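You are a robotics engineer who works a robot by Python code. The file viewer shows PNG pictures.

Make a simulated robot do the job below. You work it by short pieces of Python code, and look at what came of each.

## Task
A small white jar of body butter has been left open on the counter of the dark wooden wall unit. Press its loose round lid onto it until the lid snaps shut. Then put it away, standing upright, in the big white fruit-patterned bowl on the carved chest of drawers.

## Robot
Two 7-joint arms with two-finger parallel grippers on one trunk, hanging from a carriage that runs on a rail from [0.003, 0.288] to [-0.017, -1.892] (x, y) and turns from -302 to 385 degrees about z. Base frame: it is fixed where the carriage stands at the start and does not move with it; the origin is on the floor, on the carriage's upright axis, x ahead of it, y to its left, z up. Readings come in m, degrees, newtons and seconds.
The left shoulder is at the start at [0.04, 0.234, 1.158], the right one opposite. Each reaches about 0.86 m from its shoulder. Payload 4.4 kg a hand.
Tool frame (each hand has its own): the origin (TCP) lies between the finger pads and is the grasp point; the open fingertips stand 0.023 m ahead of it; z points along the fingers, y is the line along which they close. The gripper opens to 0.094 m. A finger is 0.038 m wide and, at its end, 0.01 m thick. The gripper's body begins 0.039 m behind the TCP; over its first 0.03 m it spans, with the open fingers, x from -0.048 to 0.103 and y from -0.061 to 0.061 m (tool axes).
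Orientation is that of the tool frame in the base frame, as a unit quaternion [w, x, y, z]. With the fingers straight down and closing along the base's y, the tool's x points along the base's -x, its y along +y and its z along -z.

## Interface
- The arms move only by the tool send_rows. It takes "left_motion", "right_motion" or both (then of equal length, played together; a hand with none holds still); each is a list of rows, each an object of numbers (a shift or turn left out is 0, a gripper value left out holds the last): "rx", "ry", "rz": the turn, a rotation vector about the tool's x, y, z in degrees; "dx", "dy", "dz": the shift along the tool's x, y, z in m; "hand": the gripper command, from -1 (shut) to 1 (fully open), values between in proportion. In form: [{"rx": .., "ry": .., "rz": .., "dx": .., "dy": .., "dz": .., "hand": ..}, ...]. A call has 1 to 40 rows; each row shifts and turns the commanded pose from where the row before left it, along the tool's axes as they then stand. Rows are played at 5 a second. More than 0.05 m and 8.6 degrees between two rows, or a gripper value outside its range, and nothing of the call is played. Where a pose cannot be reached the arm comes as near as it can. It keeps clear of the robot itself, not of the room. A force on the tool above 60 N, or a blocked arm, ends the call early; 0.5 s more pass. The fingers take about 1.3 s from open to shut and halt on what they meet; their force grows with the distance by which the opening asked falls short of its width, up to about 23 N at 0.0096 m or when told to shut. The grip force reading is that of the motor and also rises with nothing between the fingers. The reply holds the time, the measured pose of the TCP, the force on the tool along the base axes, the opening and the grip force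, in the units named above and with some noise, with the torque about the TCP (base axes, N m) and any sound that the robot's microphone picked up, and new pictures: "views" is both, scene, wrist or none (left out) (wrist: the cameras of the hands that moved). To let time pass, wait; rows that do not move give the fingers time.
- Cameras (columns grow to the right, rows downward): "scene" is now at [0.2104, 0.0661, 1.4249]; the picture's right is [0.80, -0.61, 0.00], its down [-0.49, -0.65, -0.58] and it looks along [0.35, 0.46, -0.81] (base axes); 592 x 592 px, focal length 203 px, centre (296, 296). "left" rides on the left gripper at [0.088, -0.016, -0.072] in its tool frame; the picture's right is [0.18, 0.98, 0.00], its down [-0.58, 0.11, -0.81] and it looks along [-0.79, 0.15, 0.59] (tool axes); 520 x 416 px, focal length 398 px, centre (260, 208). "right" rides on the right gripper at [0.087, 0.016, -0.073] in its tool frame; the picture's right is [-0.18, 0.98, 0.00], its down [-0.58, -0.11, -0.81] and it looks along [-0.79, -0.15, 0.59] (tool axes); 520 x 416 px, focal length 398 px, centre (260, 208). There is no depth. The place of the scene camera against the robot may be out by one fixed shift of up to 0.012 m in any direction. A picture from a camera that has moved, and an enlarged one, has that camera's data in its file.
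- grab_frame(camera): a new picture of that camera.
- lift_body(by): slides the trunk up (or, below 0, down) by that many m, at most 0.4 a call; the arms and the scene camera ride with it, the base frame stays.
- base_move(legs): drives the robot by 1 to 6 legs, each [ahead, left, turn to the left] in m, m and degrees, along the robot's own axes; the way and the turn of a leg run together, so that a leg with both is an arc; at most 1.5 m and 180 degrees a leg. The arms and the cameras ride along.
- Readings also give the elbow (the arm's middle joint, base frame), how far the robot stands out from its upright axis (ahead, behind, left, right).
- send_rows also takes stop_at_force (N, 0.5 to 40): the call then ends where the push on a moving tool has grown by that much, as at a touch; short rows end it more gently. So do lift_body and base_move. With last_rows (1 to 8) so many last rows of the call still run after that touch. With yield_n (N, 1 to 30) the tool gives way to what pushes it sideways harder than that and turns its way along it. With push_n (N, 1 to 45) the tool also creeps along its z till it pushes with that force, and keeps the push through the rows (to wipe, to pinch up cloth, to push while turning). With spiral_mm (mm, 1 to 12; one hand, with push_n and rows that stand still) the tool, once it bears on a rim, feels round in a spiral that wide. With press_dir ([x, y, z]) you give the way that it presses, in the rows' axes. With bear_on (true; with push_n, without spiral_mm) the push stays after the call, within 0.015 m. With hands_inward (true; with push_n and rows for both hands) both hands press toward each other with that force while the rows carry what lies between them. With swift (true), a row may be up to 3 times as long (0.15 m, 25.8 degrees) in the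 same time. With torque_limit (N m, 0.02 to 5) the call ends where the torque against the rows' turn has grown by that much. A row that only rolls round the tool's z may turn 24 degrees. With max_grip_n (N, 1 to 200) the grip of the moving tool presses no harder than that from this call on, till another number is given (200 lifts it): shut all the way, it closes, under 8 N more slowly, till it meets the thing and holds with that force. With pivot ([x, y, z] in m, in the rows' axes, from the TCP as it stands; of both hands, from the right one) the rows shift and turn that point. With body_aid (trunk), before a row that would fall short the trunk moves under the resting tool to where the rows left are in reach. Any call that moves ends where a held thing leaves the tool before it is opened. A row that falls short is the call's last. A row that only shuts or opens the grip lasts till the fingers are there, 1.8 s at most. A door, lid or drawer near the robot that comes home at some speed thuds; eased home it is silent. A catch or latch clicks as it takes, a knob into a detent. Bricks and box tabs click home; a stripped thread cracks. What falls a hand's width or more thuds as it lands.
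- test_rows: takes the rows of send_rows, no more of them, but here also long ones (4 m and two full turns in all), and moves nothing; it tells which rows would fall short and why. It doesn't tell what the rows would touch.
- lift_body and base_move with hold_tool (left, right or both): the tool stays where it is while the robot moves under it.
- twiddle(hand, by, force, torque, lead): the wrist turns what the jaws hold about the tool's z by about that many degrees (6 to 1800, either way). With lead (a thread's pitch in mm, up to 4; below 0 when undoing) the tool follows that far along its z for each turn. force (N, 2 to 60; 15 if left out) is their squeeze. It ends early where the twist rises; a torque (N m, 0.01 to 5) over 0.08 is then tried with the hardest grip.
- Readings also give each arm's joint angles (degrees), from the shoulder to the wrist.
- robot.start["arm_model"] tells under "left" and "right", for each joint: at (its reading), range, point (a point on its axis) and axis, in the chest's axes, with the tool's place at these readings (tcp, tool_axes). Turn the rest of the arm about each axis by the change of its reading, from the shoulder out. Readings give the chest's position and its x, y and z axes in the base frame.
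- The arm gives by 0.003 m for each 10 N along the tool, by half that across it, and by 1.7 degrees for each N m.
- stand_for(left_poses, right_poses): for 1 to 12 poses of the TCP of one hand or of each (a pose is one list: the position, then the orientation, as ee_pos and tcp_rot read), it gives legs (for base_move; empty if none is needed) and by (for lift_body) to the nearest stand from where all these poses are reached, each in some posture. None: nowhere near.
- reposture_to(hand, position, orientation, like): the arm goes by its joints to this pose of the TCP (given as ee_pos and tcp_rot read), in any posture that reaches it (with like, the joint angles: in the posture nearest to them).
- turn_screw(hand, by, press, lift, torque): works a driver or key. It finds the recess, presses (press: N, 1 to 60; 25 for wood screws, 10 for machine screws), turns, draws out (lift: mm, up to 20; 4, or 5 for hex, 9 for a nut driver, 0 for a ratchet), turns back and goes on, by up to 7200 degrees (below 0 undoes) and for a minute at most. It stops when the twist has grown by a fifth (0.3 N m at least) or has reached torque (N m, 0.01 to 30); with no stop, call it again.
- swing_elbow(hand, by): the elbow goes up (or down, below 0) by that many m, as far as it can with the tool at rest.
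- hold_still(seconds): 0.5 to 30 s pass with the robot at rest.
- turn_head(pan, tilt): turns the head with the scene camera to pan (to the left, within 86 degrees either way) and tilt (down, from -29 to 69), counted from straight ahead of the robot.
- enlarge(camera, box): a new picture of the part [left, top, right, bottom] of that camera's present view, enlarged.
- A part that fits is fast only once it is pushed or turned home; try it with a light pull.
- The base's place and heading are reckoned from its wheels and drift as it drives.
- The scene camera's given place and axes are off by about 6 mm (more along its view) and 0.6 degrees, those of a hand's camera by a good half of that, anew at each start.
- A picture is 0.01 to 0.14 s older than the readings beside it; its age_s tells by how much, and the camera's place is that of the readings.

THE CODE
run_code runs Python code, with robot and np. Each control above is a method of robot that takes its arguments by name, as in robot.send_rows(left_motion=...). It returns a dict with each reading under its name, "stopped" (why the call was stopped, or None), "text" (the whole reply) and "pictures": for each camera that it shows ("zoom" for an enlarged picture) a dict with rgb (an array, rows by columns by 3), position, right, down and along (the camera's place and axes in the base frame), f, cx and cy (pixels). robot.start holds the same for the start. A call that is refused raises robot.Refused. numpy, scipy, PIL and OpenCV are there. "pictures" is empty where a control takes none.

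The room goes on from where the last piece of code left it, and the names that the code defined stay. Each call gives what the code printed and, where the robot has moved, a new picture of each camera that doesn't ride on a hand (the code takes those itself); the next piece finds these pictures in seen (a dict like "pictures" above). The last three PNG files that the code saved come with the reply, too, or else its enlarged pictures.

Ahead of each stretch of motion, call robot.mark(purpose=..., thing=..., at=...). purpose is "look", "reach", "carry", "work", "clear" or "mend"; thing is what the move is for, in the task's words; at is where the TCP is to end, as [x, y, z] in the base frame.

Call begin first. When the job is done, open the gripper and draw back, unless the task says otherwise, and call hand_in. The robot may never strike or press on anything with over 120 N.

Request:
begin()

```text
The code runs in /workdir/runs/start0.
time: 0.0
left_ee_pos: [0.411, 0.4475, 0.9222]
left_tcp_rot: [0.0, 0.0, 1.0, 0.0]
left_ft_force: [-0.6, -0.1, -0.2]
left_moment: [-0.01, -0.01, -0.02]
left_finger_gap: 0.094
left_gripper_force: 0.1
left_joint angles: [-40.1, 114.3, 13.4, 114.3, 96.5, -56.4, 33.7]
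left_elbow: [0.1668, 0.5737, 1.262]
right_ee_pos: [0.5219, 0.0384, 0.9978]
right_tcp_rot: [0.0, 0.0, 1.0, 0.001]
right_ft_force: [0.4, 0.2, -0.1]
right_moment: [-0.01, 0.01, 0.03]
right_finger_gap: 0.0937
right_gripper_force: 0.0
right_joint angles: [93.7, 10.2, -94.7, 86.7, -86.1, 86.1, -103.8]
right_elbow: [0.4124, -0.2693, 1.1791]
trunk travel left (down, up): [-0.375, 0.395]
robot x, y, heading: [-0.0005, -0.0017, -0.3]
stands out: [0.569, 0.094, 0.654, 0.334]
chest position: [-0.0001, -0.0, 1.1574]
chest axes: [[1.0, 0.0, 0.0], [0.0, 1.0, 0.0], [0.0, 0.0, 1.0]]
head pan, tilt: [52.7, 54.4]
at 0 s; pictures: scene
```

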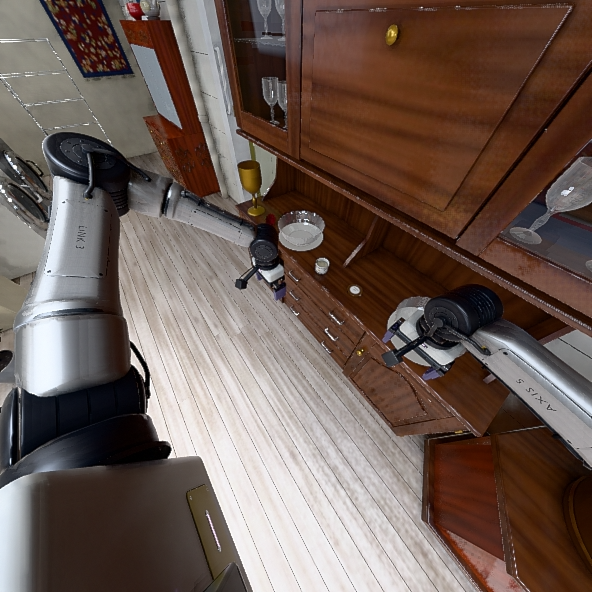

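```python
import json
print(robot.start.keys())
print(robot.start['arm_model'])
p=robot.start['pictures']['scene']
print({k:v for k,v in p.items() if k!='rgb'})
from PIL import Image
def save(pic,name):
    Image.fromarray(pic['rgb'].astype('uint8')).save(name)
r=robot.enlarge(camera='scene',box=[270,200,390,320]); z1=r['pictures']['zoom']; save(z1,'z1.png')
print({k:v for k,v in z1.items() if k!='rgb'})
r=robot.grab_frame(camera='left'); l0=r['pictures']['left']; save(l0,'l.png')
r=robot.grab_frame(camera='right'); r0=r['pictures']['right']; save(r0,'r.png')
print(r['text'])
```

```text
dict_keys(['stopped', 'text', 'time', 'left_ee_pos', 'left_tcp_rot', 'left_ft_force', 'left_moment', 'left_finger_gap', 'left_gripper_force', 'left_joint angles', 'left_elbow', 'right_ee_pos', 'right_tcp_rot', 'right_ft_force', 'right_moment', 'right_finger_gap', 'right_gripper_force', 'right_joint angles', 'right_elbow', 'trunk travel left (down, up)', 'robot x, y, heading', 'stands out', 'chest position', 'chest axes', 'head pan, tilt', 'pictures', 'arm_model'])
{'left': {'at': [-40.11, 114.26, 13.43, 114.29, 96.55, -56.43, 33.73], 'range': [[-66.0, 170.0], [-23.0, 147.0], [-147.0, 147.0], [2.0, 144.0], [-164.0, 164.0], [-115.0, 115.0], [-172.0, 172.0]], 'point': [[0.04, 0.1614, 0.0], [0.04, 0.2344, 0.0], [0.0697, 0.3368, 0.0353], [0.1667, 0.5728, 0.1032], [0.2578, 0.5494, 0.0486], [0.4113, 0.4472, -0.0738], [0.4113, 0.4472, -0.1288]], 'axis': [[0.0, -1.0, 0.0], [0.7648, 0.0, -0.6443], [-0.2647, -0.9117, -0.3142], [-0.3937, 0.3996, -0.8278], [-0.6935, 0.462, 0.5529], [-0.5546, -0.8321, -0.0003], [-0.0003, -0.0001, 1.0]], 'slides': [False, False, False, False, False, False, False], 'tcp': [0.4113, 0.4472, -0.2358], 'tool_axes': [[-1.0, -0.0008, -0.0003], [-0.0008, 1.0, 0.0001], [0.0003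, 0.0001, -1.0]]}, 'right': {'at': [93.73, 10.24, -94.74, 86.7, -86.12, 86.06, -103.8], 'range': [[-66.0, 170.0], [-23.0, 147.0], [-147.0, 147.0], [2.0, 144.0], [-164.0, 164.0], [-115.0, 115.0], [-172.0, 172.0]], 'point': [[0.04, -0.1614, 0.0], [0.04, -0.2343, 0.0], [0.1503, -0.2543, 0.0072], [0.4134, -0.2703, 0.0218], [0.4686, -0.1767, 0.0169], [0.5214, 0.0378, 0.0021], [0.5214, 0.0378, -0.0529]], 'axis': [[0.0, -1.0, 0.0], [0.0651, 0.0, -0.9979], [0.982, -0.1778, 0.0641], [-0.0503, 0.0813, 0.9954], [0.2384, 0.9688, -0.0671], [-0.971, 0.2389, -0.0006], [0.001, 0.0014, -1.0]], 'slides': [False, False, False, False, False, False, False], 'tcp': [0.5215, 0.038, -0.1599], 'tool_axes': [[-1.0, 0.0004, -0.001], [0.0004, 1.0, 0.0014], [0.001, 0.0014, -1.0]]}}
{'position': array([0.2104, 0.0661, 1.4249]), 'right': array([ 0.7953, -0.6062,  0.    ]), 'down': array([-0.4928, -0.6465, -0.5824]), 'along': array([ 0.3531,  0.4632, -0.8129]), 'f': 202.8, 'cx': 296.0, 'cy': 296.0, 'age_s': 0.047}
{'position': array([0.2104, 0.0661, 1.4249]), 'right': array([ 0.7953, -0.6062,  0.    ]), 'down': array([-0.4928, -0.6465, -0.5824]), 'along': array([ 0.3531,  0.4632, -0.8129]), 'f': 1000.4, 'cx': 128.3, 'cy': 473.6, 'age_s': 0.047}
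taken
at 0 s; pictures: z1.png, l.png, r.png
```

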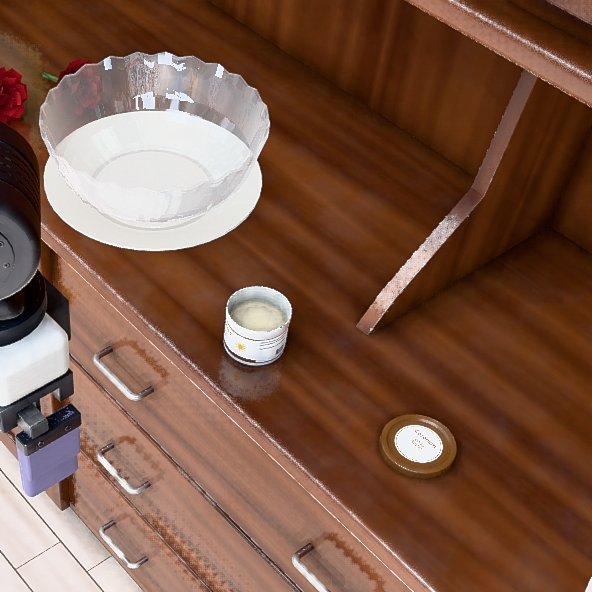

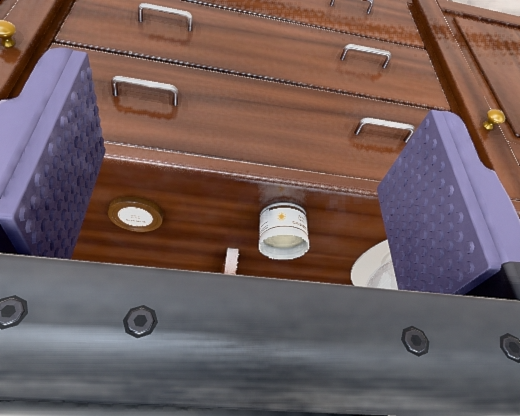

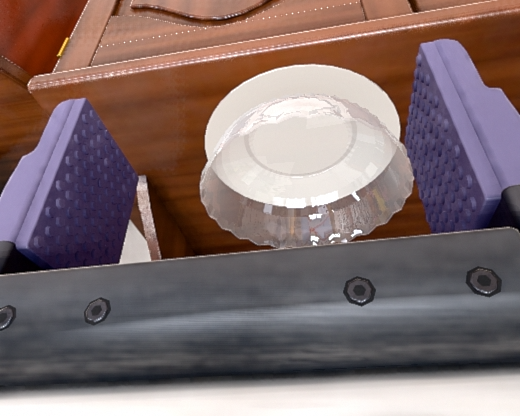

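```python
def ray(p,u,v):
    d=p['along']+p['right']*(u-p['cx'])/p['f']+p['down']*(v-p['cy'])/p['f']
    return np.array(p['position']),d/np.linalg.norm(d)
def tri(*rs):
    A=np.zeros((3,3));b=np.zeros(3)
    for o,d in rs:
        M=np.eye(3)-np.outer(d,d);A+=M;b+=M@o
    x=np.linalg.solve(A,b)
    return x,[float(np.linalg.norm(np.cross(x-o,d))) for o,d in rs]
def onz(p,u,v,z):
    o,d=ray(p,u,v);return o+d*(z-o[2])/d[2]
def proj(p,x):
    q=np.array(x)-p['position'];w=q@p['along']
    return np.array([p['cx']+p['f']*(q@p['right'])/w,p['cy']+p['f']*(q@p['down'])/w])
def info(p): print({k:(np.round(v,4) if k!='rgb' else v.shape) for k,v in p.items()})
print(tri(ray(z1,419,443),ray(l0,135,216)))
print(tri(ray(z1,259,309),ray(l0,284,245)))
r=robot.enlarge(camera='scene',box=[305,250,370,315]); z2=r['pictures']['zoom']; save(z2,'z2.png'); info(z2)
r=robot.enlarge(camera='left',box=[240,185,330,275]); z3=r['pictures']['zoom']; save(z3,'z3.png'); info(z3)
r=robot.enlarge(camera='left',box=[90,170,180,260]); z4=r['pictures']['zoom']; save(z4,'z4.png'); info(z4)
```

```text
(array([0.75869309, 0.34777987, 0.70140085]), [0.0030075512976874583, 0.0030075512976876764])
(array([0.72034685, 0.53207297, 0.74759337]), [0.002388840528848822, 0.0023888405288488967])
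{'position': array([0.2104, 0.0661, 1.4249]), 'right': array([ 0.7953, -0.6062,  0.    ]), 'down': array([-0.4928, -0.6465, -0.5824]), 'along': array([ 0.3531,  0.4632, -0.8129]), 'f': np.float64(1846.8), 'cx': np.float64(-82.0), 'cy': np.float64(419.0), 'age_s': np.float64(0.047), 'rgb': (592, 592, 3)}
{'position': array([0.3228, 0.43  , 0.9957]), 'right': array([-0.184,  0.983,  0.   ]), 'down': array([0.5821, 0.109 , 0.8058]), 'along': array([ 0.7921,  0.1483, -0.5922]), 'f': np.float64(1838.3), 'cx': np.float64(144.4), 'cy': np.float64(106.3), 'age_s': np.float64(0.029), 'rgb': (416, 520, 3)}
{'position': array([0.3228, 0.43  , 0.9957]), 'right': array([-0.184,  0.983,  0.   ]), 'down': array([0.5821, 0.109 , 0.8058]), 'along': array([ 0.7921,  0.1483, -0.5922]), 'f': np.float64(1838.3), 'cx': np.float64(837.8), 'cy': np.float64(175.6), 'age_s': np.float64(0.029), 'rgb': (416, 520, 3)}
at 0 s; pictures: z2.png, z3.png, z4.png
```

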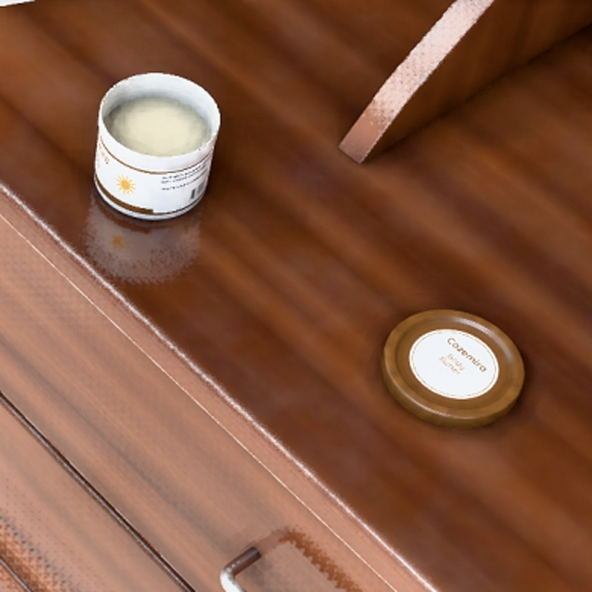

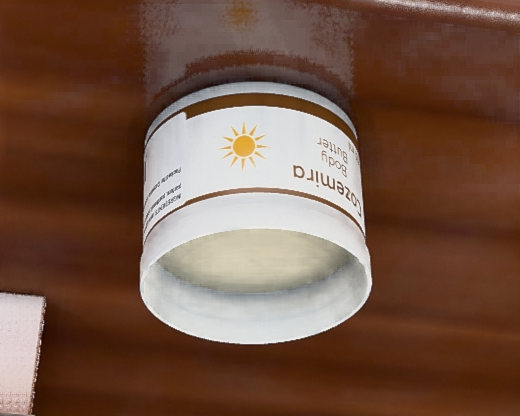

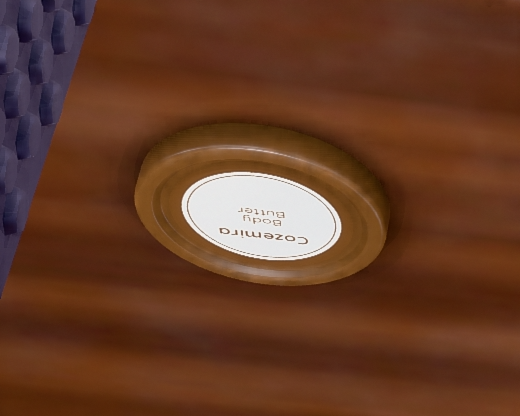

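```python
s0=robot.start['pictures']['scene']
print('lid',tri(ray(z2,453,362),ray(z4,262,216)))
print('jar top',tri(ray(z2,159,115),ray(z3,256,286)))
print('bracket foot',tri(ray(z2,361,163),ray(l0,228,249)), tri(ray(z2,340,147),ray(z3,44,295)))
for uv in [(0,183),(437,592)]: print('edge',onz(z2,*uv,0.69))
def ony(p,u,v,y):
    o,d=ray(p,u,v);return o+d*(y-o[1])/d[1]
def onx(p,u,v,x):
    o,d=ray(p,u,v);return o+d*(x-o[0])/d[0]
b=onz(z1,369,333,0.69);print(b)
for uv in [(369,333),(483,196),(536,78)]: print('bracket',ony(z1,*uv,b[1]))
for x in [0.6,0.65,0.7,0.75,0.8]:
    print(x,onx(s0,237,133,x),onx(s0,400,228,x),onx(s0,590,333,x))
r=robot.enlarge(camera='scene',box=[200,100,420,320]); z5=r['pictures']['zoom']; save(z5,'z5.png'); info(z5)
r=robot.enlarge(camera='scene',box=[372,230,592,450]); z6=r['pictures']['zoom']; save(z6,'z6.png'); info(z6)
r=robot.enlarge(camera='scene',box=[60,0,260,200]); z7=r['pictures']['zoom']; save(z7,'z7.png'); info(z7)
```

```text
lid (array([0.75774471, 0.34837161, 0.70267523]), [0.0034465662794523474, 0.003446566279452457])
jar top (array([0.71857227, 0.53112383, 0.75064226]), [0.0032151034174920704, 0.003215103417492207])
bracket foot (array([0.81950582, 0.47340408, 0.70059408]), [0.004062456541992185, 0.004062456541992076]) (array([0.81935074, 0.48871941, 0.69936443]), [0.0033914613820104213, 0.003391461382010327])
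edge [0.6596007  0.58248671 0.69      ]
edge [0.65978071 0.26288548 0.69      ]
[0.82734648 0.47645886 0.69      ]
bracket [0.82734648 0.47645886 0.69      ]
bracket [0.95099615 0.47645886 0.79996287]
bracket [0.96891164 0.47645886 0.91817946]
0.6 [0.6        0.9382643  1.16547584] [0.6        0.22136347 1.16509877] [ 0.6        -0.08069031  1.17202724]
0.65 [0.65       1.05019503 1.13218218] [0.65       0.24128948 1.13175672] [ 0.65       -0.0995289   1.13957437]
0.7 [0.7        1.16212577 1.09888853] [0.7        0.26121549 1.09841468] [ 0.7        -0.11836749  1.1071215 ]
0.75 [0.75       1.2740565  1.06559487] [0.75       0.2811415  1.06507263] [ 0.75       -0.13720608  1.07466863]
0.8 [0.8        1.38598724 1.03230121] [0.8        0.30106751 1.03173058] [ 0.8        -0.15604468  1.04221576]
{'position': array([0.2104, 0.0661, 1.4249]), 'right': array([ 0.7953, -0.6062,  0.    ]), 'down': array([-0.4928, -0.6465, -0.5824]), 'along': array([ 0.3531,  0.4632, -0.8129]), 'f': np.float64(545.6), 'cx': np.float64(258.3), 'cy': np.float64(527.4), 'age_s': np.float64(0.047), 'rgb': (592, 592, 3)}
{'position': array([0.2104, 0.0661, 1.4249]), 'right': array([ 0.7953, -0.6062,  0.    ]), 'down': array([-0.4928, -0.6465, -0.5824]), 'along': array([ 0.3531,  0.4632, -0.8129]), 'f': np.float64(545.6), 'cx': np.float64(-204.5), 'cy': np.float64(177.6), 'age_s': np.float64(0.047), 'rgb': (592, 592, 3)}
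{'position': array([0.2104, 0.0661, 1.4249]), 'right': array([ 0.7953, -0.6062,  0.    ]), 'down': array([-0.4928, -0.6465, -0.5824]), 'along': array([ 0.3531,  0.4632, -0.8129]), 'f': np.float64(600.2), 'cx': np.float64(698.6), 'cy': np.float64(876.2), 'age_s': np.float64(0.047), 'rgb': (592, 592, 3)}
at 0 s; pictures: z5.png, z6.png, z7.png
```

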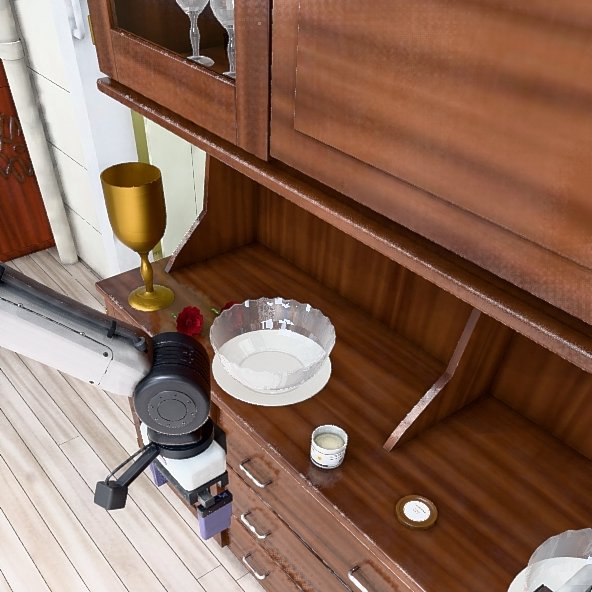

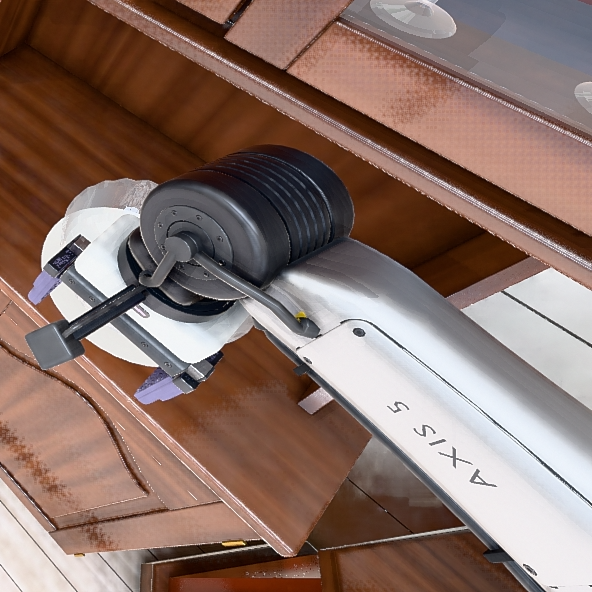

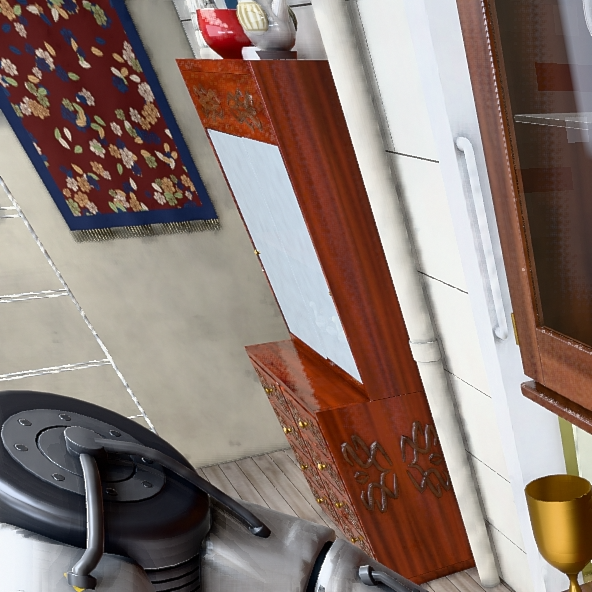

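```python
c=onz(z5,96,284,0.695);print('counter far corner',c)
print('cab corner',ony(z5,97,82,c[1]))
print('counter near corner',onz(z6,291,556,0.695))
robot.mark(purpose='look',thing='big white fruit-patterned bowl on the carved chest of drawers',at=[0.411,0.4475,0.9222])
r=robot.turn_head(pan=-80,tilt=30); s1=r['pictures']['scene']; info(s1); print(r['text'])
```

```text
counter far corner [0.65430098 1.29597467 0.695     ]
cab corner [0.75721451 1.29597467 1.0702284 ]
counter near corner [ 0.65043763 -0.25524343  0.695     ]
{'position': array([ 0.1787, -0.1043,  1.4659]), 'right': array([-0.9844, -0.1761,  0.    ]), 'down': array([-0.0879,  0.4913, -0.8665]), 'along': array([ 0.1526, -0.853 , -0.4991]), 'f': np.float64(202.8), 'cx': np.float64(296.0), 'cy': np.float64(296.0), 'age_s': np.float64(0.025), 'rgb': (592, 592, 3)}
time: 2.5
left_ee_pos: [0.411, 0.4475, 0.9221]
left_tcp_rot: [0.0, 0.0, 1.0, 0.0]
left_ft_force: [-0.4, 0.0, 0.6]
left_moment: [-0.03, -0.03, -0.01]
left_finger_gap: 0.094
left_gripper_force: 0.1
left_joint angles: [-40.1, 114.3, 13.4, 114.3, 96.5, -56.4, 33.7]
left_elbow: [0.1668, 0.5737, 1.262]
right_ee_pos: [0.5219, 0.0384, 0.9978]
right_tcp_rot: [0.0, 0.0, 1.0, 0.001]
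right_ft_force: [0.5, 1.0, -0.3]
right_moment: [0.02, -0.03, -0.01]
right_finger_gap: 0.0937
right_gripper_force: 0.0
right_joint angles: [93.7, 10.2, -94.7, 86.7, -86.1, 86.1, -103.8]
right_elbow: [0.4124, -0.2693, 1.1791]
trunk travel left (down, up): [-0.375, 0.395]
robot x, y, heading: [-0.0005, -0.0017, -0.3]
stands out: [0.57, 0.094, 0.654, 0.334]
chest position: [-0.0001, -0.0, 1.1574]
chest axes: [[1.0, 0.0, 0.0], [0.0, 1.0, 0.0], [0.0, 0.0, 1.0]]
head pan, tilt: [-79.9, 29.9]
at 3 s; pictures: scene
```

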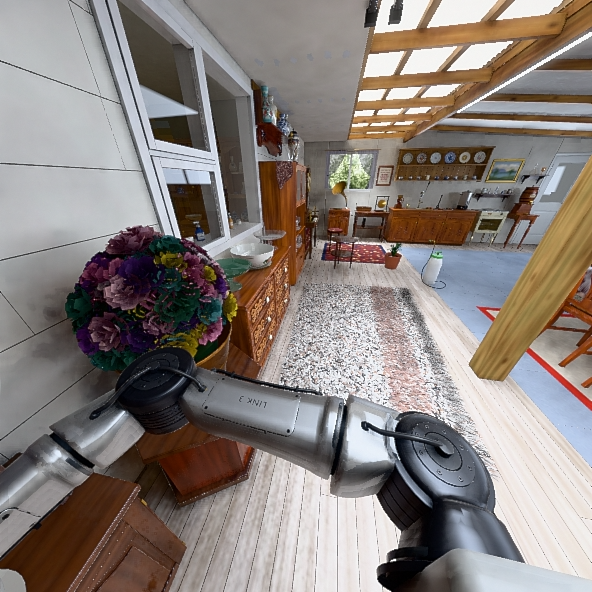

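```python
r=robot.enlarge(camera='scene',box=[205,215,305,315]); y1=r['pictures']['zoom']; save(y1,'z1.png'); info(y1)
r=robot.enlarge(camera='scene',box=[50,210,350,510]); y2=r['pictures']['zoom']; save(y2,'z2.png'); info(y2)
for uv in [(255,363),(290,300),(247,478),(183,504),(186,547),(470,372),(505,380)]: print(uv,onz(s1,*uv,0))
for z in [0.8,0.9,1.0,1.1]: print(z,onz(s1,252,250,z),onz(s1,240,288,z))
def qmat(q):
    from scipy.spatial.transform import Rotation as R
    return R.from_quat([q[1],q[2],q[3],q[0]]).as_matrix()
from scipy.spatial.transform import Rotation as R
def mq(M):
    q=R.from_matrix(M).as_quat();return [float(q[3]),float(q[0]),float(q[1]),float(q[2])]
def down(yaw,tilt=0):
    # fingers down, yaw about base z from the start orientation; tilt>0 leans the fingertips away from the robot
    return R.from_euler('z',yaw,degrees=True).as_matrix()@R.from_euler('y',-tilt,degrees=True).as_matrix()@np.diag([-1.,1,-1])
for yaw in [0,-30,30]:
    P=[[0.758,0.348,0.72]+mq(down(yaw)),[0.758,0.348,0.82]+mq(down(yaw)),[0.719,0.531,0.82]+mq(down(yaw)),[0.719,0.531,0.73]+mq(down(yaw))]
    print(yaw,robot.stand_for(left_poses=P)['text'])
    print(yaw,robot.stand_for(right_poses=P)['text'])
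```

```text
{'position': array([ 0.1787, -0.1043,  1.4659]), 'right': array([-0.9844, -0.1761,  0.    ]), 'down': array([-0.0879,  0.4913, -0.8665]), 'along': array([ 0.1526, -0.853 , -0.4991]), 'f': np.float64(1200.4), 'cx': np.float64(538.7), 'cy': np.float64(479.5), 'age_s': np.float64(0.025), 'rgb': (592, 592, 3)}
{'position': array([ 0.1787, -0.1043,  1.4659]), 'right': array([-0.9844, -0.1761,  0.    ]), 'down': array([-0.0879,  0.4913, -0.8665]), 'along': array([ 0.1526, -0.853 , -0.4991]), 'f': np.float64(400.1), 'cx': np.float64(485.4), 'cy': np.float64(169.7), 'age_s': np.float64(0.025), 'rgb': (592, 592, 3)}
(255, 363) [ 0.78079085 -1.32702198  0.        ]
(290, 300) [ 0.68984463 -2.48437027  0.        ]
(247, 478) [ 0.53642763 -0.52859551  0.        ]
(183, 504) [ 0.82402678 -0.36940052  0.        ]
(186, 547) [ 0.71761525 -0.24366972  0.        ]
(470, 372) [-1.1112553 -1.563352   0.       ]
(505, 380) [-1.35604908 -1.52403872  0.        ]
0.8 [ 1.02850625 -2.14285315  0.8       ] [ 0.79156981 -1.28415706  0.8       ]
0.9 [ 0.90088856 -1.83671812  0.9       ] [ 0.6995335  -1.10697474  0.9       ]
1.0 [ 0.77327086 -1.5305831   1.        ] [ 0.60749718 -0.92979242  1.        ]
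1.1 [ 0.64565316 -1.22444807  1.1       ] [ 0.51546087 -0.75261011  1.1       ]
0 legs: [[0.0021, 0.2318, 0.0], [0.0, 0.0, -60.0]]
by: -0.1
0 legs: [[0.002, 0.2161, 0.0], [0.0, 0.0, 90.0]]
by: -0.2
-30 legs: [[0.0021, 0.2318, 0.0], [0.0, 0.0, -60.0]]
by: -0.1
-30 legs: [[0.002, 0.2161, 0.0], [0.0, 0.0, 90.0]]
by: -0.2
30 legs: [[0.0021, 0.2318, 0.0], [0.0, 0.0, -60.0]]
by: -0.1
30 legs: [[0.002, 0.2161, 0.0], [0.0, 0.0, 90.0]]
by: -0.2
at 3 s; pictures: scene, z1.png, z2.png
```

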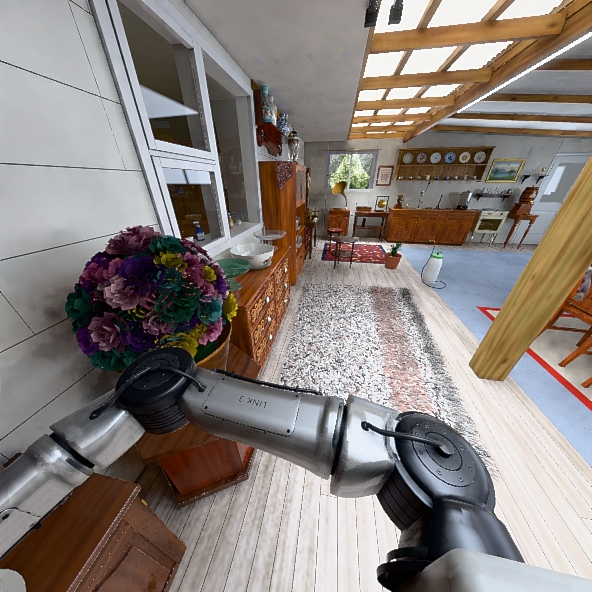

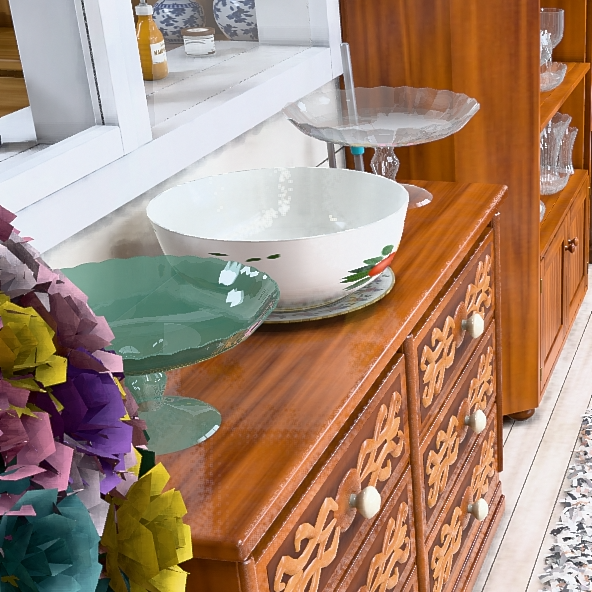

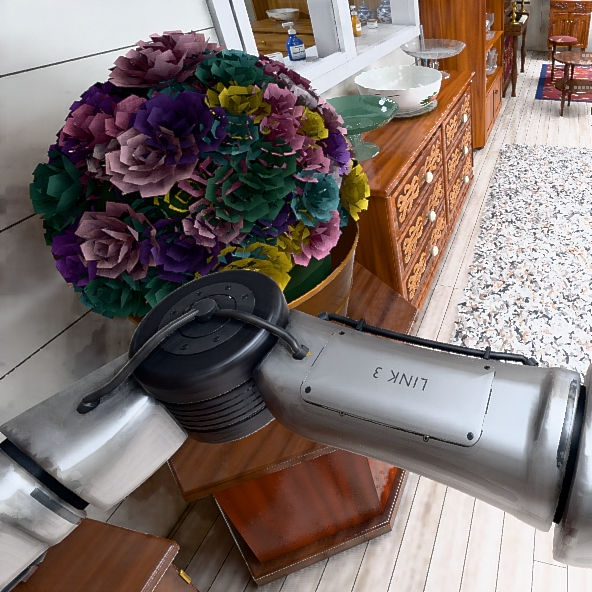

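```python
AM=robot.start['arm_model']
def fk(side,q,full=False):
    m=AM[side];Rm=np.eye(3);t=np.zeros(3);pts=[]
    for i in range(7):
        p=np.array(m['point'][i]);a=np.array(m['axis'][i]);a=a/np.linalg.norm(a)
        pts.append(Rm@p+t)
        Ri=R.from_rotvec(a*np.radians(q[i]-m['at'][i])).as_matrix()
        t=Rm@(p-Ri@p)+t;Rm=Rm@Ri
    T=Rm@np.array(m['tcp'])+t;O=Rm@np.array(m['tool_axes']).T
    return (T,O,np.array(pts)) if full else (T,O)
from scipy.optimize import least_squares
def Rz(a): return R.from_euler('z',a,degrees=True).as_matrix()
def ik(side,pos,M,chest,head,q0):
    p=Rz(-head)@(np.array(pos)-chest);Mc=Rz(-head)@M
    rg=np.array(AM[side]['range'])
    def f(q):
        T,O=fk(side,q)
        return np.r_[(T-p)*1000,R.from_matrix(O@Mc.T).as_rotvec()*300,(q-q0)*0.003]
    s=least_squares(f,np.clip(q0,rg[:,0]+1,rg[:,1]-1),bounds=(rg[:,0],rg[:,1]))
    T,O,pts=fk(side,s.x,True)
    return s.x,np.linalg.norm(s.fun[:6]),(Rz(head)@pts.T).T+chest
q=np.array(AM['left']['at'])
for pos in [[0.65,0.43,0.79],[0.758,0.348,0.72],[0.719,0.531,0.80],[0.719,0.531,0.73]]:
    q,e,pts=ik('left',pos,down(-24),np.array([0.003,0.28,1.157-0.12]),-24,q);print(pos,q.round(0),round(e,2),pts[3].round(3),pts[5].round(3))
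# predicted view of the jar and lid in the left picture from that stand
for dz in [0,-0.12]:
    for X in [[0.719,0.531,0.75],[0.719,0.531,0.70],[0.758,0.348,0.70]]:
        print(dz,proj(l0,Rz(24)@(np.array(X)-[0.003,0.28,dz])).round())
f=onz(y1,503,512,0);print('chest far foot',f); print(onx(y1,507,185,f[0]),onx(y1,243,542,f[0]))
```

```text
[0.65, 0.43, 0.79] [-61. 132.  29.  94. 111. -53.  29.] 0.0 [0.466 0.623 1.141] [0.65  0.43  0.952]
[0.758, 0.348, 0.72] [-66. 147.  21.  79. 131. -41.  17.] 80.74 [0.492 0.532 1.141] [0.698 0.39  0.93 ]
[0.719, 0.531, 0.8] [-59. 133.  17.  76. 130. -52.   1.] 0.0 [0.464 0.624 1.145] [0.719 0.531 0.962]
[0.719, 0.531, 0.73] [-66. 145.  -0.  74. 158. -38. -15.] 6.14 [0.49  0.555 1.133] [0.714 0.532 0.896]
0 [315. 144.]
0 [310. 106.]
0 [148. 165.]
-0.12 [329. 270.]
-0.12 [322. 210.]
-0.12 [126. 262.]
chest far foot [ 0.6822282  -2.44515441  0.        ]
[ 0.6822282  -2.54163849  0.74513188] [ 0.6822282  -1.11523773  0.76419177]
at 3 s; pictures: none, as the robot has not moved
```

```python
for head,y0,dz,yaw in [(-24,0.28,-0.2,-24),(-35,0.28,-0.15,-24),(-45,0.28,-0.15,-24),(-45,0.28,-0.1,-24),(-60,0.28,-0.1,-24),(-60,0.23,-0.1,-24),(-60,0.23,-0.15,-24),(-50,0.2,-0.15,-24)]:
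    print(head,y0,dz,'hand after move',(Rz(head)@np.array([0.411,0.4475,0.922])+[0,y0,dz]).round(3))
    q=np.array(AM['left']['at'])
    for pos in [[0.62,0.45,0.81],[0.758,0.348,0.72],[0.719,0.531,0.80],[0.719,0.531,0.73]]:
        q,e,pts=ik('left',pos,down(yaw),np.array([0.003,y0,1.157+dz]),head,q);print('   ',pos,q.round(0),round(e,2),pts[3].round(3))
```

```text
-24 0.28 -0.2 hand after move [0.557 0.522 0.722]
    [0.62, 0.45, 0.81] [-44. 127.  26. 103. 112. -63.  29.] 0.0 [0.42  0.67  1.108]
    [0.758, 0.348, 0.72] [-66. 147.  29.  72. 130. -53.  15.] 38.14 [0.492 0.528 1.063]
    [0.719, 0.531, 0.8] [-51. 130.  21.  77. 126. -63.   3.] 0.0 [0.442 0.646 1.093]
    [0.719, 0.531, 0.73] [-59. 131.  21.  76. 125. -56.   3.] 0.0 [0.459 0.637 1.06 ]
-35 0.28 -0.15 hand after move [0.593 0.411 0.772]
    [0.62, 0.45, 0.81] [-27. 109.   7. 111. 100. -65.  35.] 0.0 [0.442 0.689 1.106]
    [0.758, 0.348, 0.72] [-66. 147.   5.  72. 154. -42.   2.] 4.68 [0.532 0.442 1.107]
    [0.719, 0.531, 0.8] [-40. 133. -16.  86. 149. -43. -10.] 0.0 [0.48  0.573 1.181]
    [0.719, 0.531, 0.73] [-51. 131. -11.  83. 149. -37. -10.] 0.0 [0.503 0.566 1.135]
-45 0.28 -0.15 hand after move [0.607 0.306 0.772]
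    [0.62, 0.45, 0.81] [ -4. 124. -35. 116. 112. -44.  28.] 0.0 [0.452 0.616 1.198]
    [0.758, 0.348, 0.72] [-58. 128.   5.  80. 134. -43.  13.] 0.0 [0.555 0.474 1.105]
    [0.719, 0.531, 0.8] [-18. 124. -36.  91. 139. -43.  -6.] 0.0 [0.484 0.584 1.183]
    [0.719, 0.531, 0.73] [-29. 118. -30.  88. 136. -37.  -4.] 0.0 [0.508 0.583 1.137]
-45 0.28 -0.1 hand after move [0.607 0.306 0.822]
    [0.62, 0.45, 0.81] [-13. 120. -32. 115. 107. -39.  32.] 0.0 [0.477 0.607 1.22 ]
    [0.758, 0.348, 0.72] [-66. 134.   0.  76. 149. -35.   4.] 1.43 [0.565 0.431 1.134]
    [0.719, 0.531, 0.8] [-31. 125. -34.  89. 150. -35. -14.] 0.0 [0.511 0.553 1.213]
    [0.719, 0.531, 0.73] [-45. 120. -25.  85. 148. -30. -13.] 0.0 [0.533 0.551 1.16 ]
-60 0.28 -0.1 hand after move [0.593 0.148 0.822]
    [0.62, 0.45, 0.81] [  4. 128. -70. 119. 120. -23.  17.] 0.0 [0.495 0.523 1.265]
    [0.758, 0.348, 0.72] [ 14.  94. -50.  85.  99. -55.  26.] 0.0 [0.56  0.534 1.065]
    [0.719, 0.531, 0.8] [ 32. 118. -85.  93. 121. -45.  -1.] 0.0 [0.488 0.601 1.182]
    [0.719, 0.531, 0.73] [ 32. 110. -90.  88. 121. -38.  -1.] 0.0 [0.514 0.589 1.14 ]
-60 0.23 -0.1 hand after move [0.593 0.098 0.822]
    [0.62, 0.45, 0.81] [ 12. 128. -80. 116. 124. -24.   6.] 0.0 [0.477 0.503 1.261]
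    [0.758, 0.348, 0.72] [ 16.  99. -59.  84. 107. -48.  18.] 0.0 [0.554 0.494 1.092]
    [0.719, 0.531, 0.8] [ 36. 119. -92.  88. 126. -45. -11.] 0.0 [0.478 0.563 1.18 ]
    [0.719, 0.531, 0.73] [ 37. 111. -99.  84. 128. -38. -12.] 0.0 [0.505 0.551 1.138]
-60 0.23 -0.15 hand after move [0.593 0.098 0.772]
    [0.62, 0.45, 0.81] [ 19. 134. -79. 117. 125. -33.   5.] 0.0 [0.441 0.519 1.237]
    [0.758, 0.348, 0.72] [ 13. 105. -56.  88. 111. -50.  17.] 0.0 [0.545 0.496 1.081]
    [0.719, 0.531, 0.8] [ 35. 124. -87.  90. 126. -50. -11.] 0.0 [0.459 0.567 1.157]
    [0.719, 0.531, 0.73] [ 36. 117. -93.  87. 126. -43. -11.] 0.0 [0.486 0.56  1.119]
-50 0.2 -0.15 hand after move [0.607 0.173 0.772]
    [0.62, 0.45, 0.81] [ 10. 130. -63. 115. 123. -37.   7.] 0.0 [0.429 0.534 1.224]
    [0.758, 0.348, 0.72] [ 27.  89. -47.  84.  92. -70.  20.] 0.0 [0.515 0.537 0.993]
    [0.719, 0.531, 0.8] [ 39. 114. -74.  86. 113. -61.  -4.] 0.0 [0.435 0.602 1.107]
    [0.719, 0.531, 0.73] [ 38. 108. -80.  84. 113. -53.  -5.] 0.0 [0.457 0.592 1.078]
at 3 s; pictures: none, as the robot has not moved
```

```python
def brief(r):
    for k in ['stopped','time','left_ee_pos','left_tcp_rot','left_ft_force','left_moment','left_finger_gap','left_gripper_force','left_joint angles','left_elbow','robot x, y, heading','chest position','stands out']:
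        print(k,r.get(k))
robot.mark(purpose='reach',thing='loose round lid',at=[0.557,0.49,0.922])
r=robot.base_move(legs=[[0.002,0.25,0],[0,0,-24]]); brief(r); s2=r['pictures']['scene']
if r['stopped'] is None:
    r=robot.base_move(legs=[[0,0,-32]],hold_tool='left'); print(r['text']); s3=r['pictures']['scene']
cur=r
l1=robot.grab_frame(camera='left')['pictures']['left']; save(l1,'l.png'); info(l1); save(s2,'s2.png')
```

```text
stopped None
time 5.9
left_ee_pos [0.5613, 0.489, 0.9226]
left_tcp_rot [0.0, 0.21, 0.978, 0.0]
left_ft_force [-0.5, -0.8, -0.1]
left_moment [0.01, 0.02, 0.01]
left_finger_gap 0.094
left_gripper_force 0.0
left_joint angles [-40.1, 114.3, 13.4, 114.3, 96.5, -56.4, 33.7]
left_elbow [0.3896, 0.7045, 1.2625]
robot x, y, heading [0.0016, 0.2491, -24.1]
chest position [0.002, 0.2494, 1.1587]
stands out [0.57, 0.094, 0.654, 0.334]
time: 12.8
left_ee_pos: [0.5622, 0.4885, 0.9227]
left_tcp_rot: [0.0, 0.211, 0.977, 0.0]
left_ft_force: [-0.1, 0.9, -0.1]
left_moment: [-0.03, -0.03, 0.0]
left_finger_gap: 0.094
left_gripper_force: 0.1
left_joint angles: [19.6, 131.4, -82.1, 125.6, 106.3, -26.6, 19.5]
left_elbow: [0.4323, 0.5739, 1.3713]
right_ee_pos: [0.3246, -0.1638, 0.9974]
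right_tcp_rot: [0.001, 0.471, 0.882, 0.0]
right_ft_force: [0.9, 0.3, 0.9]
right_moment: [-0.03, 0.0, 0.01]
right_finger_gap: 0.0937
right_gripper_force: 0.1
right_joint angles: [93.7, 10.2, -94.8, 86.7, -86.2, 86.0, -103.8]
right_elbow: [0.0029, -0.2422, 1.1808]
trunk travel left (down, up): [-0.375, 0.395]
robot x, y, heading: [0.0002, 0.249, -56.3]
stands out: [0.57, 0.1, 0.66, 0.334]
chest position: [0.002, 0.2495, 1.1592]
chest axes: [[0.5554, -0.8316, 0.0], [0.8316, 0.5554, 0.0], [0.0, 0.0, 1.0]]
head pan, tilt: [-79.9, 29.9]
{'position': array([0.4747, 0.51  , 0.9955]), 'right': array([ 2.383e-01,  9.712e-01, -9.000e-04]), 'down': array([ 0.5755, -0.1404,  0.8057]), 'along': array([ 0.7824, -0.1924, -0.5922]), 'f': np.float64(397.7), 'cx': np.float64(260.0), 'cy': np.float64(208.0), 'age_s': np.float64(0.029), 'rgb': (416, 520, 3)}
at 13 s; pictures: scene, l.png, s2.png
```

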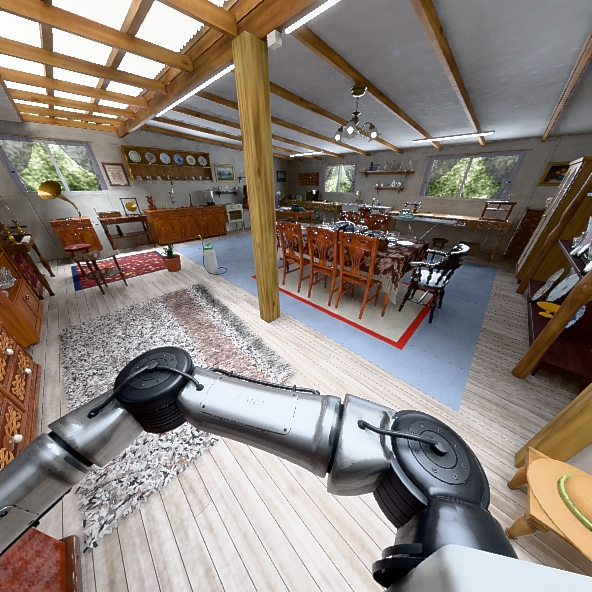

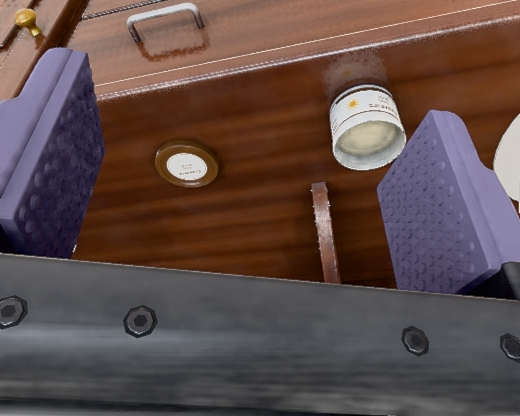

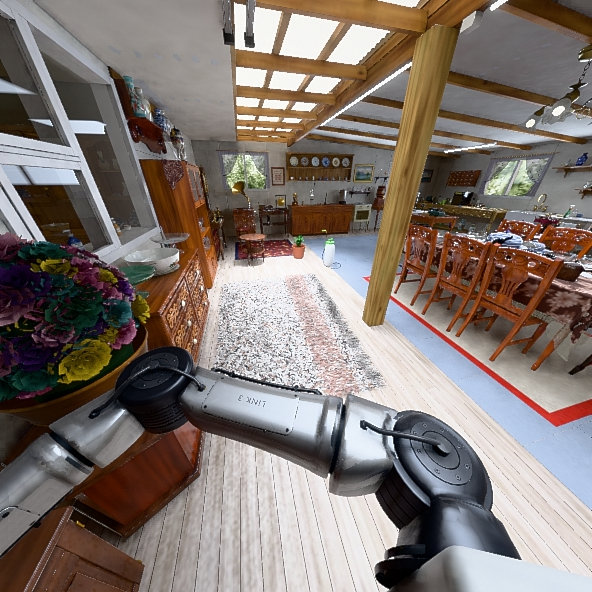

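```python
def zoom(cam,X,base,half,name=None):
    u,v=proj(base,X)
    H,W=base['rgb'].shape[:2]
    hw=half;hh=half*H/W
    u=min(max(u,hw),W-hw);v=min(max(v,hh),H-hh)
    p=robot.enlarge(camera=cam,box=[int(round(u-hw)),int(round(v-hh)),int(round(u+hw)),int(round(v+hh))])['pictures']['zoom']
    if name: save(p,name)
    return p
JAR=np.array([0.719,0.531,0.73]);LID=np.array([0.758,0.348,0.70])
lj1=zoom('left',JAR,l1,65,'lj1.png'); ll1=zoom('left',LID,l1,50,'ll1.png')
robot.mark(purpose='reach',thing='loose round lid',at=[0.562,0.489,0.81])
r=robot.turn_head(pan=80,tilt=45); s4=r['pictures']['scene']
sj4=zoom('scene',JAR,s4,20,'sj4.png'); sl4=zoom('scene',LID,s4,20,'sl4.png')
r=robot.lift_body(by=-0.11); brief(r); cur=r
l2=robot.grab_frame(camera='left')['pictures']['left']; save(l2,'l.png')
lj2=zoom('left',JAR,l2,80,'lj2.png'); ll2=zoom('left',LID,l2,60,'ll2.png')
s5=robot.grab_frame(camera='scene')['pictures']['scene']
sj5=zoom('scene',JAR,s5,20,'sj5.png'); sl5=zoom('scene',LID,s5,20,'sl5.png')
def mont(ps,name,cols=2):
    H=max(p['rgb'].shape[0] for p in ps);W=max(p['rgb'].shape[1] for p in ps)
    rows=(len(ps)+cols-1)//cols
    im=np.zeros((rows*H,cols*W,3),'uint8')
    for i,p in enumerate(ps):
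        a=p['rgb'];im[(i//cols)*H:(i//cols)*H+a.shape[0],(i%cols)*W:(i%cols)*W+a.shape[1]]=a
    Image.fromarray(im).save(name)
save(l2,'l.png');mont([lj1,ll1,lj2,ll2],'m1.png');mont([sj4,sl4,sj5,sl5],'m2.png')
```

```text
stopped None
time 17.6
left_ee_pos [0.563, 0.4887, 0.8129]
left_tcp_rot [0.0, 0.211, 0.977, 0.0]
left_ft_force [0.3, -0.1, -0.6]
left_moment [0.01, 0.02, -0.04]
left_finger_gap 0.094
left_gripper_force 0.1
left_joint angles [19.4, 131.4, -82.0, 125.6, 106.5, -26.5, 19.4]
left_elbow [0.4318, 0.5736, 1.2633]
robot x, y, heading [0.0002, 0.249, -56.3]
chest position [0.0027, 0.2496, 1.0487]
stands out [0.57, 0.099, 0.66, 0.334]
at 18 s; pictures: scene, l.png, m1.png, m2.png
```

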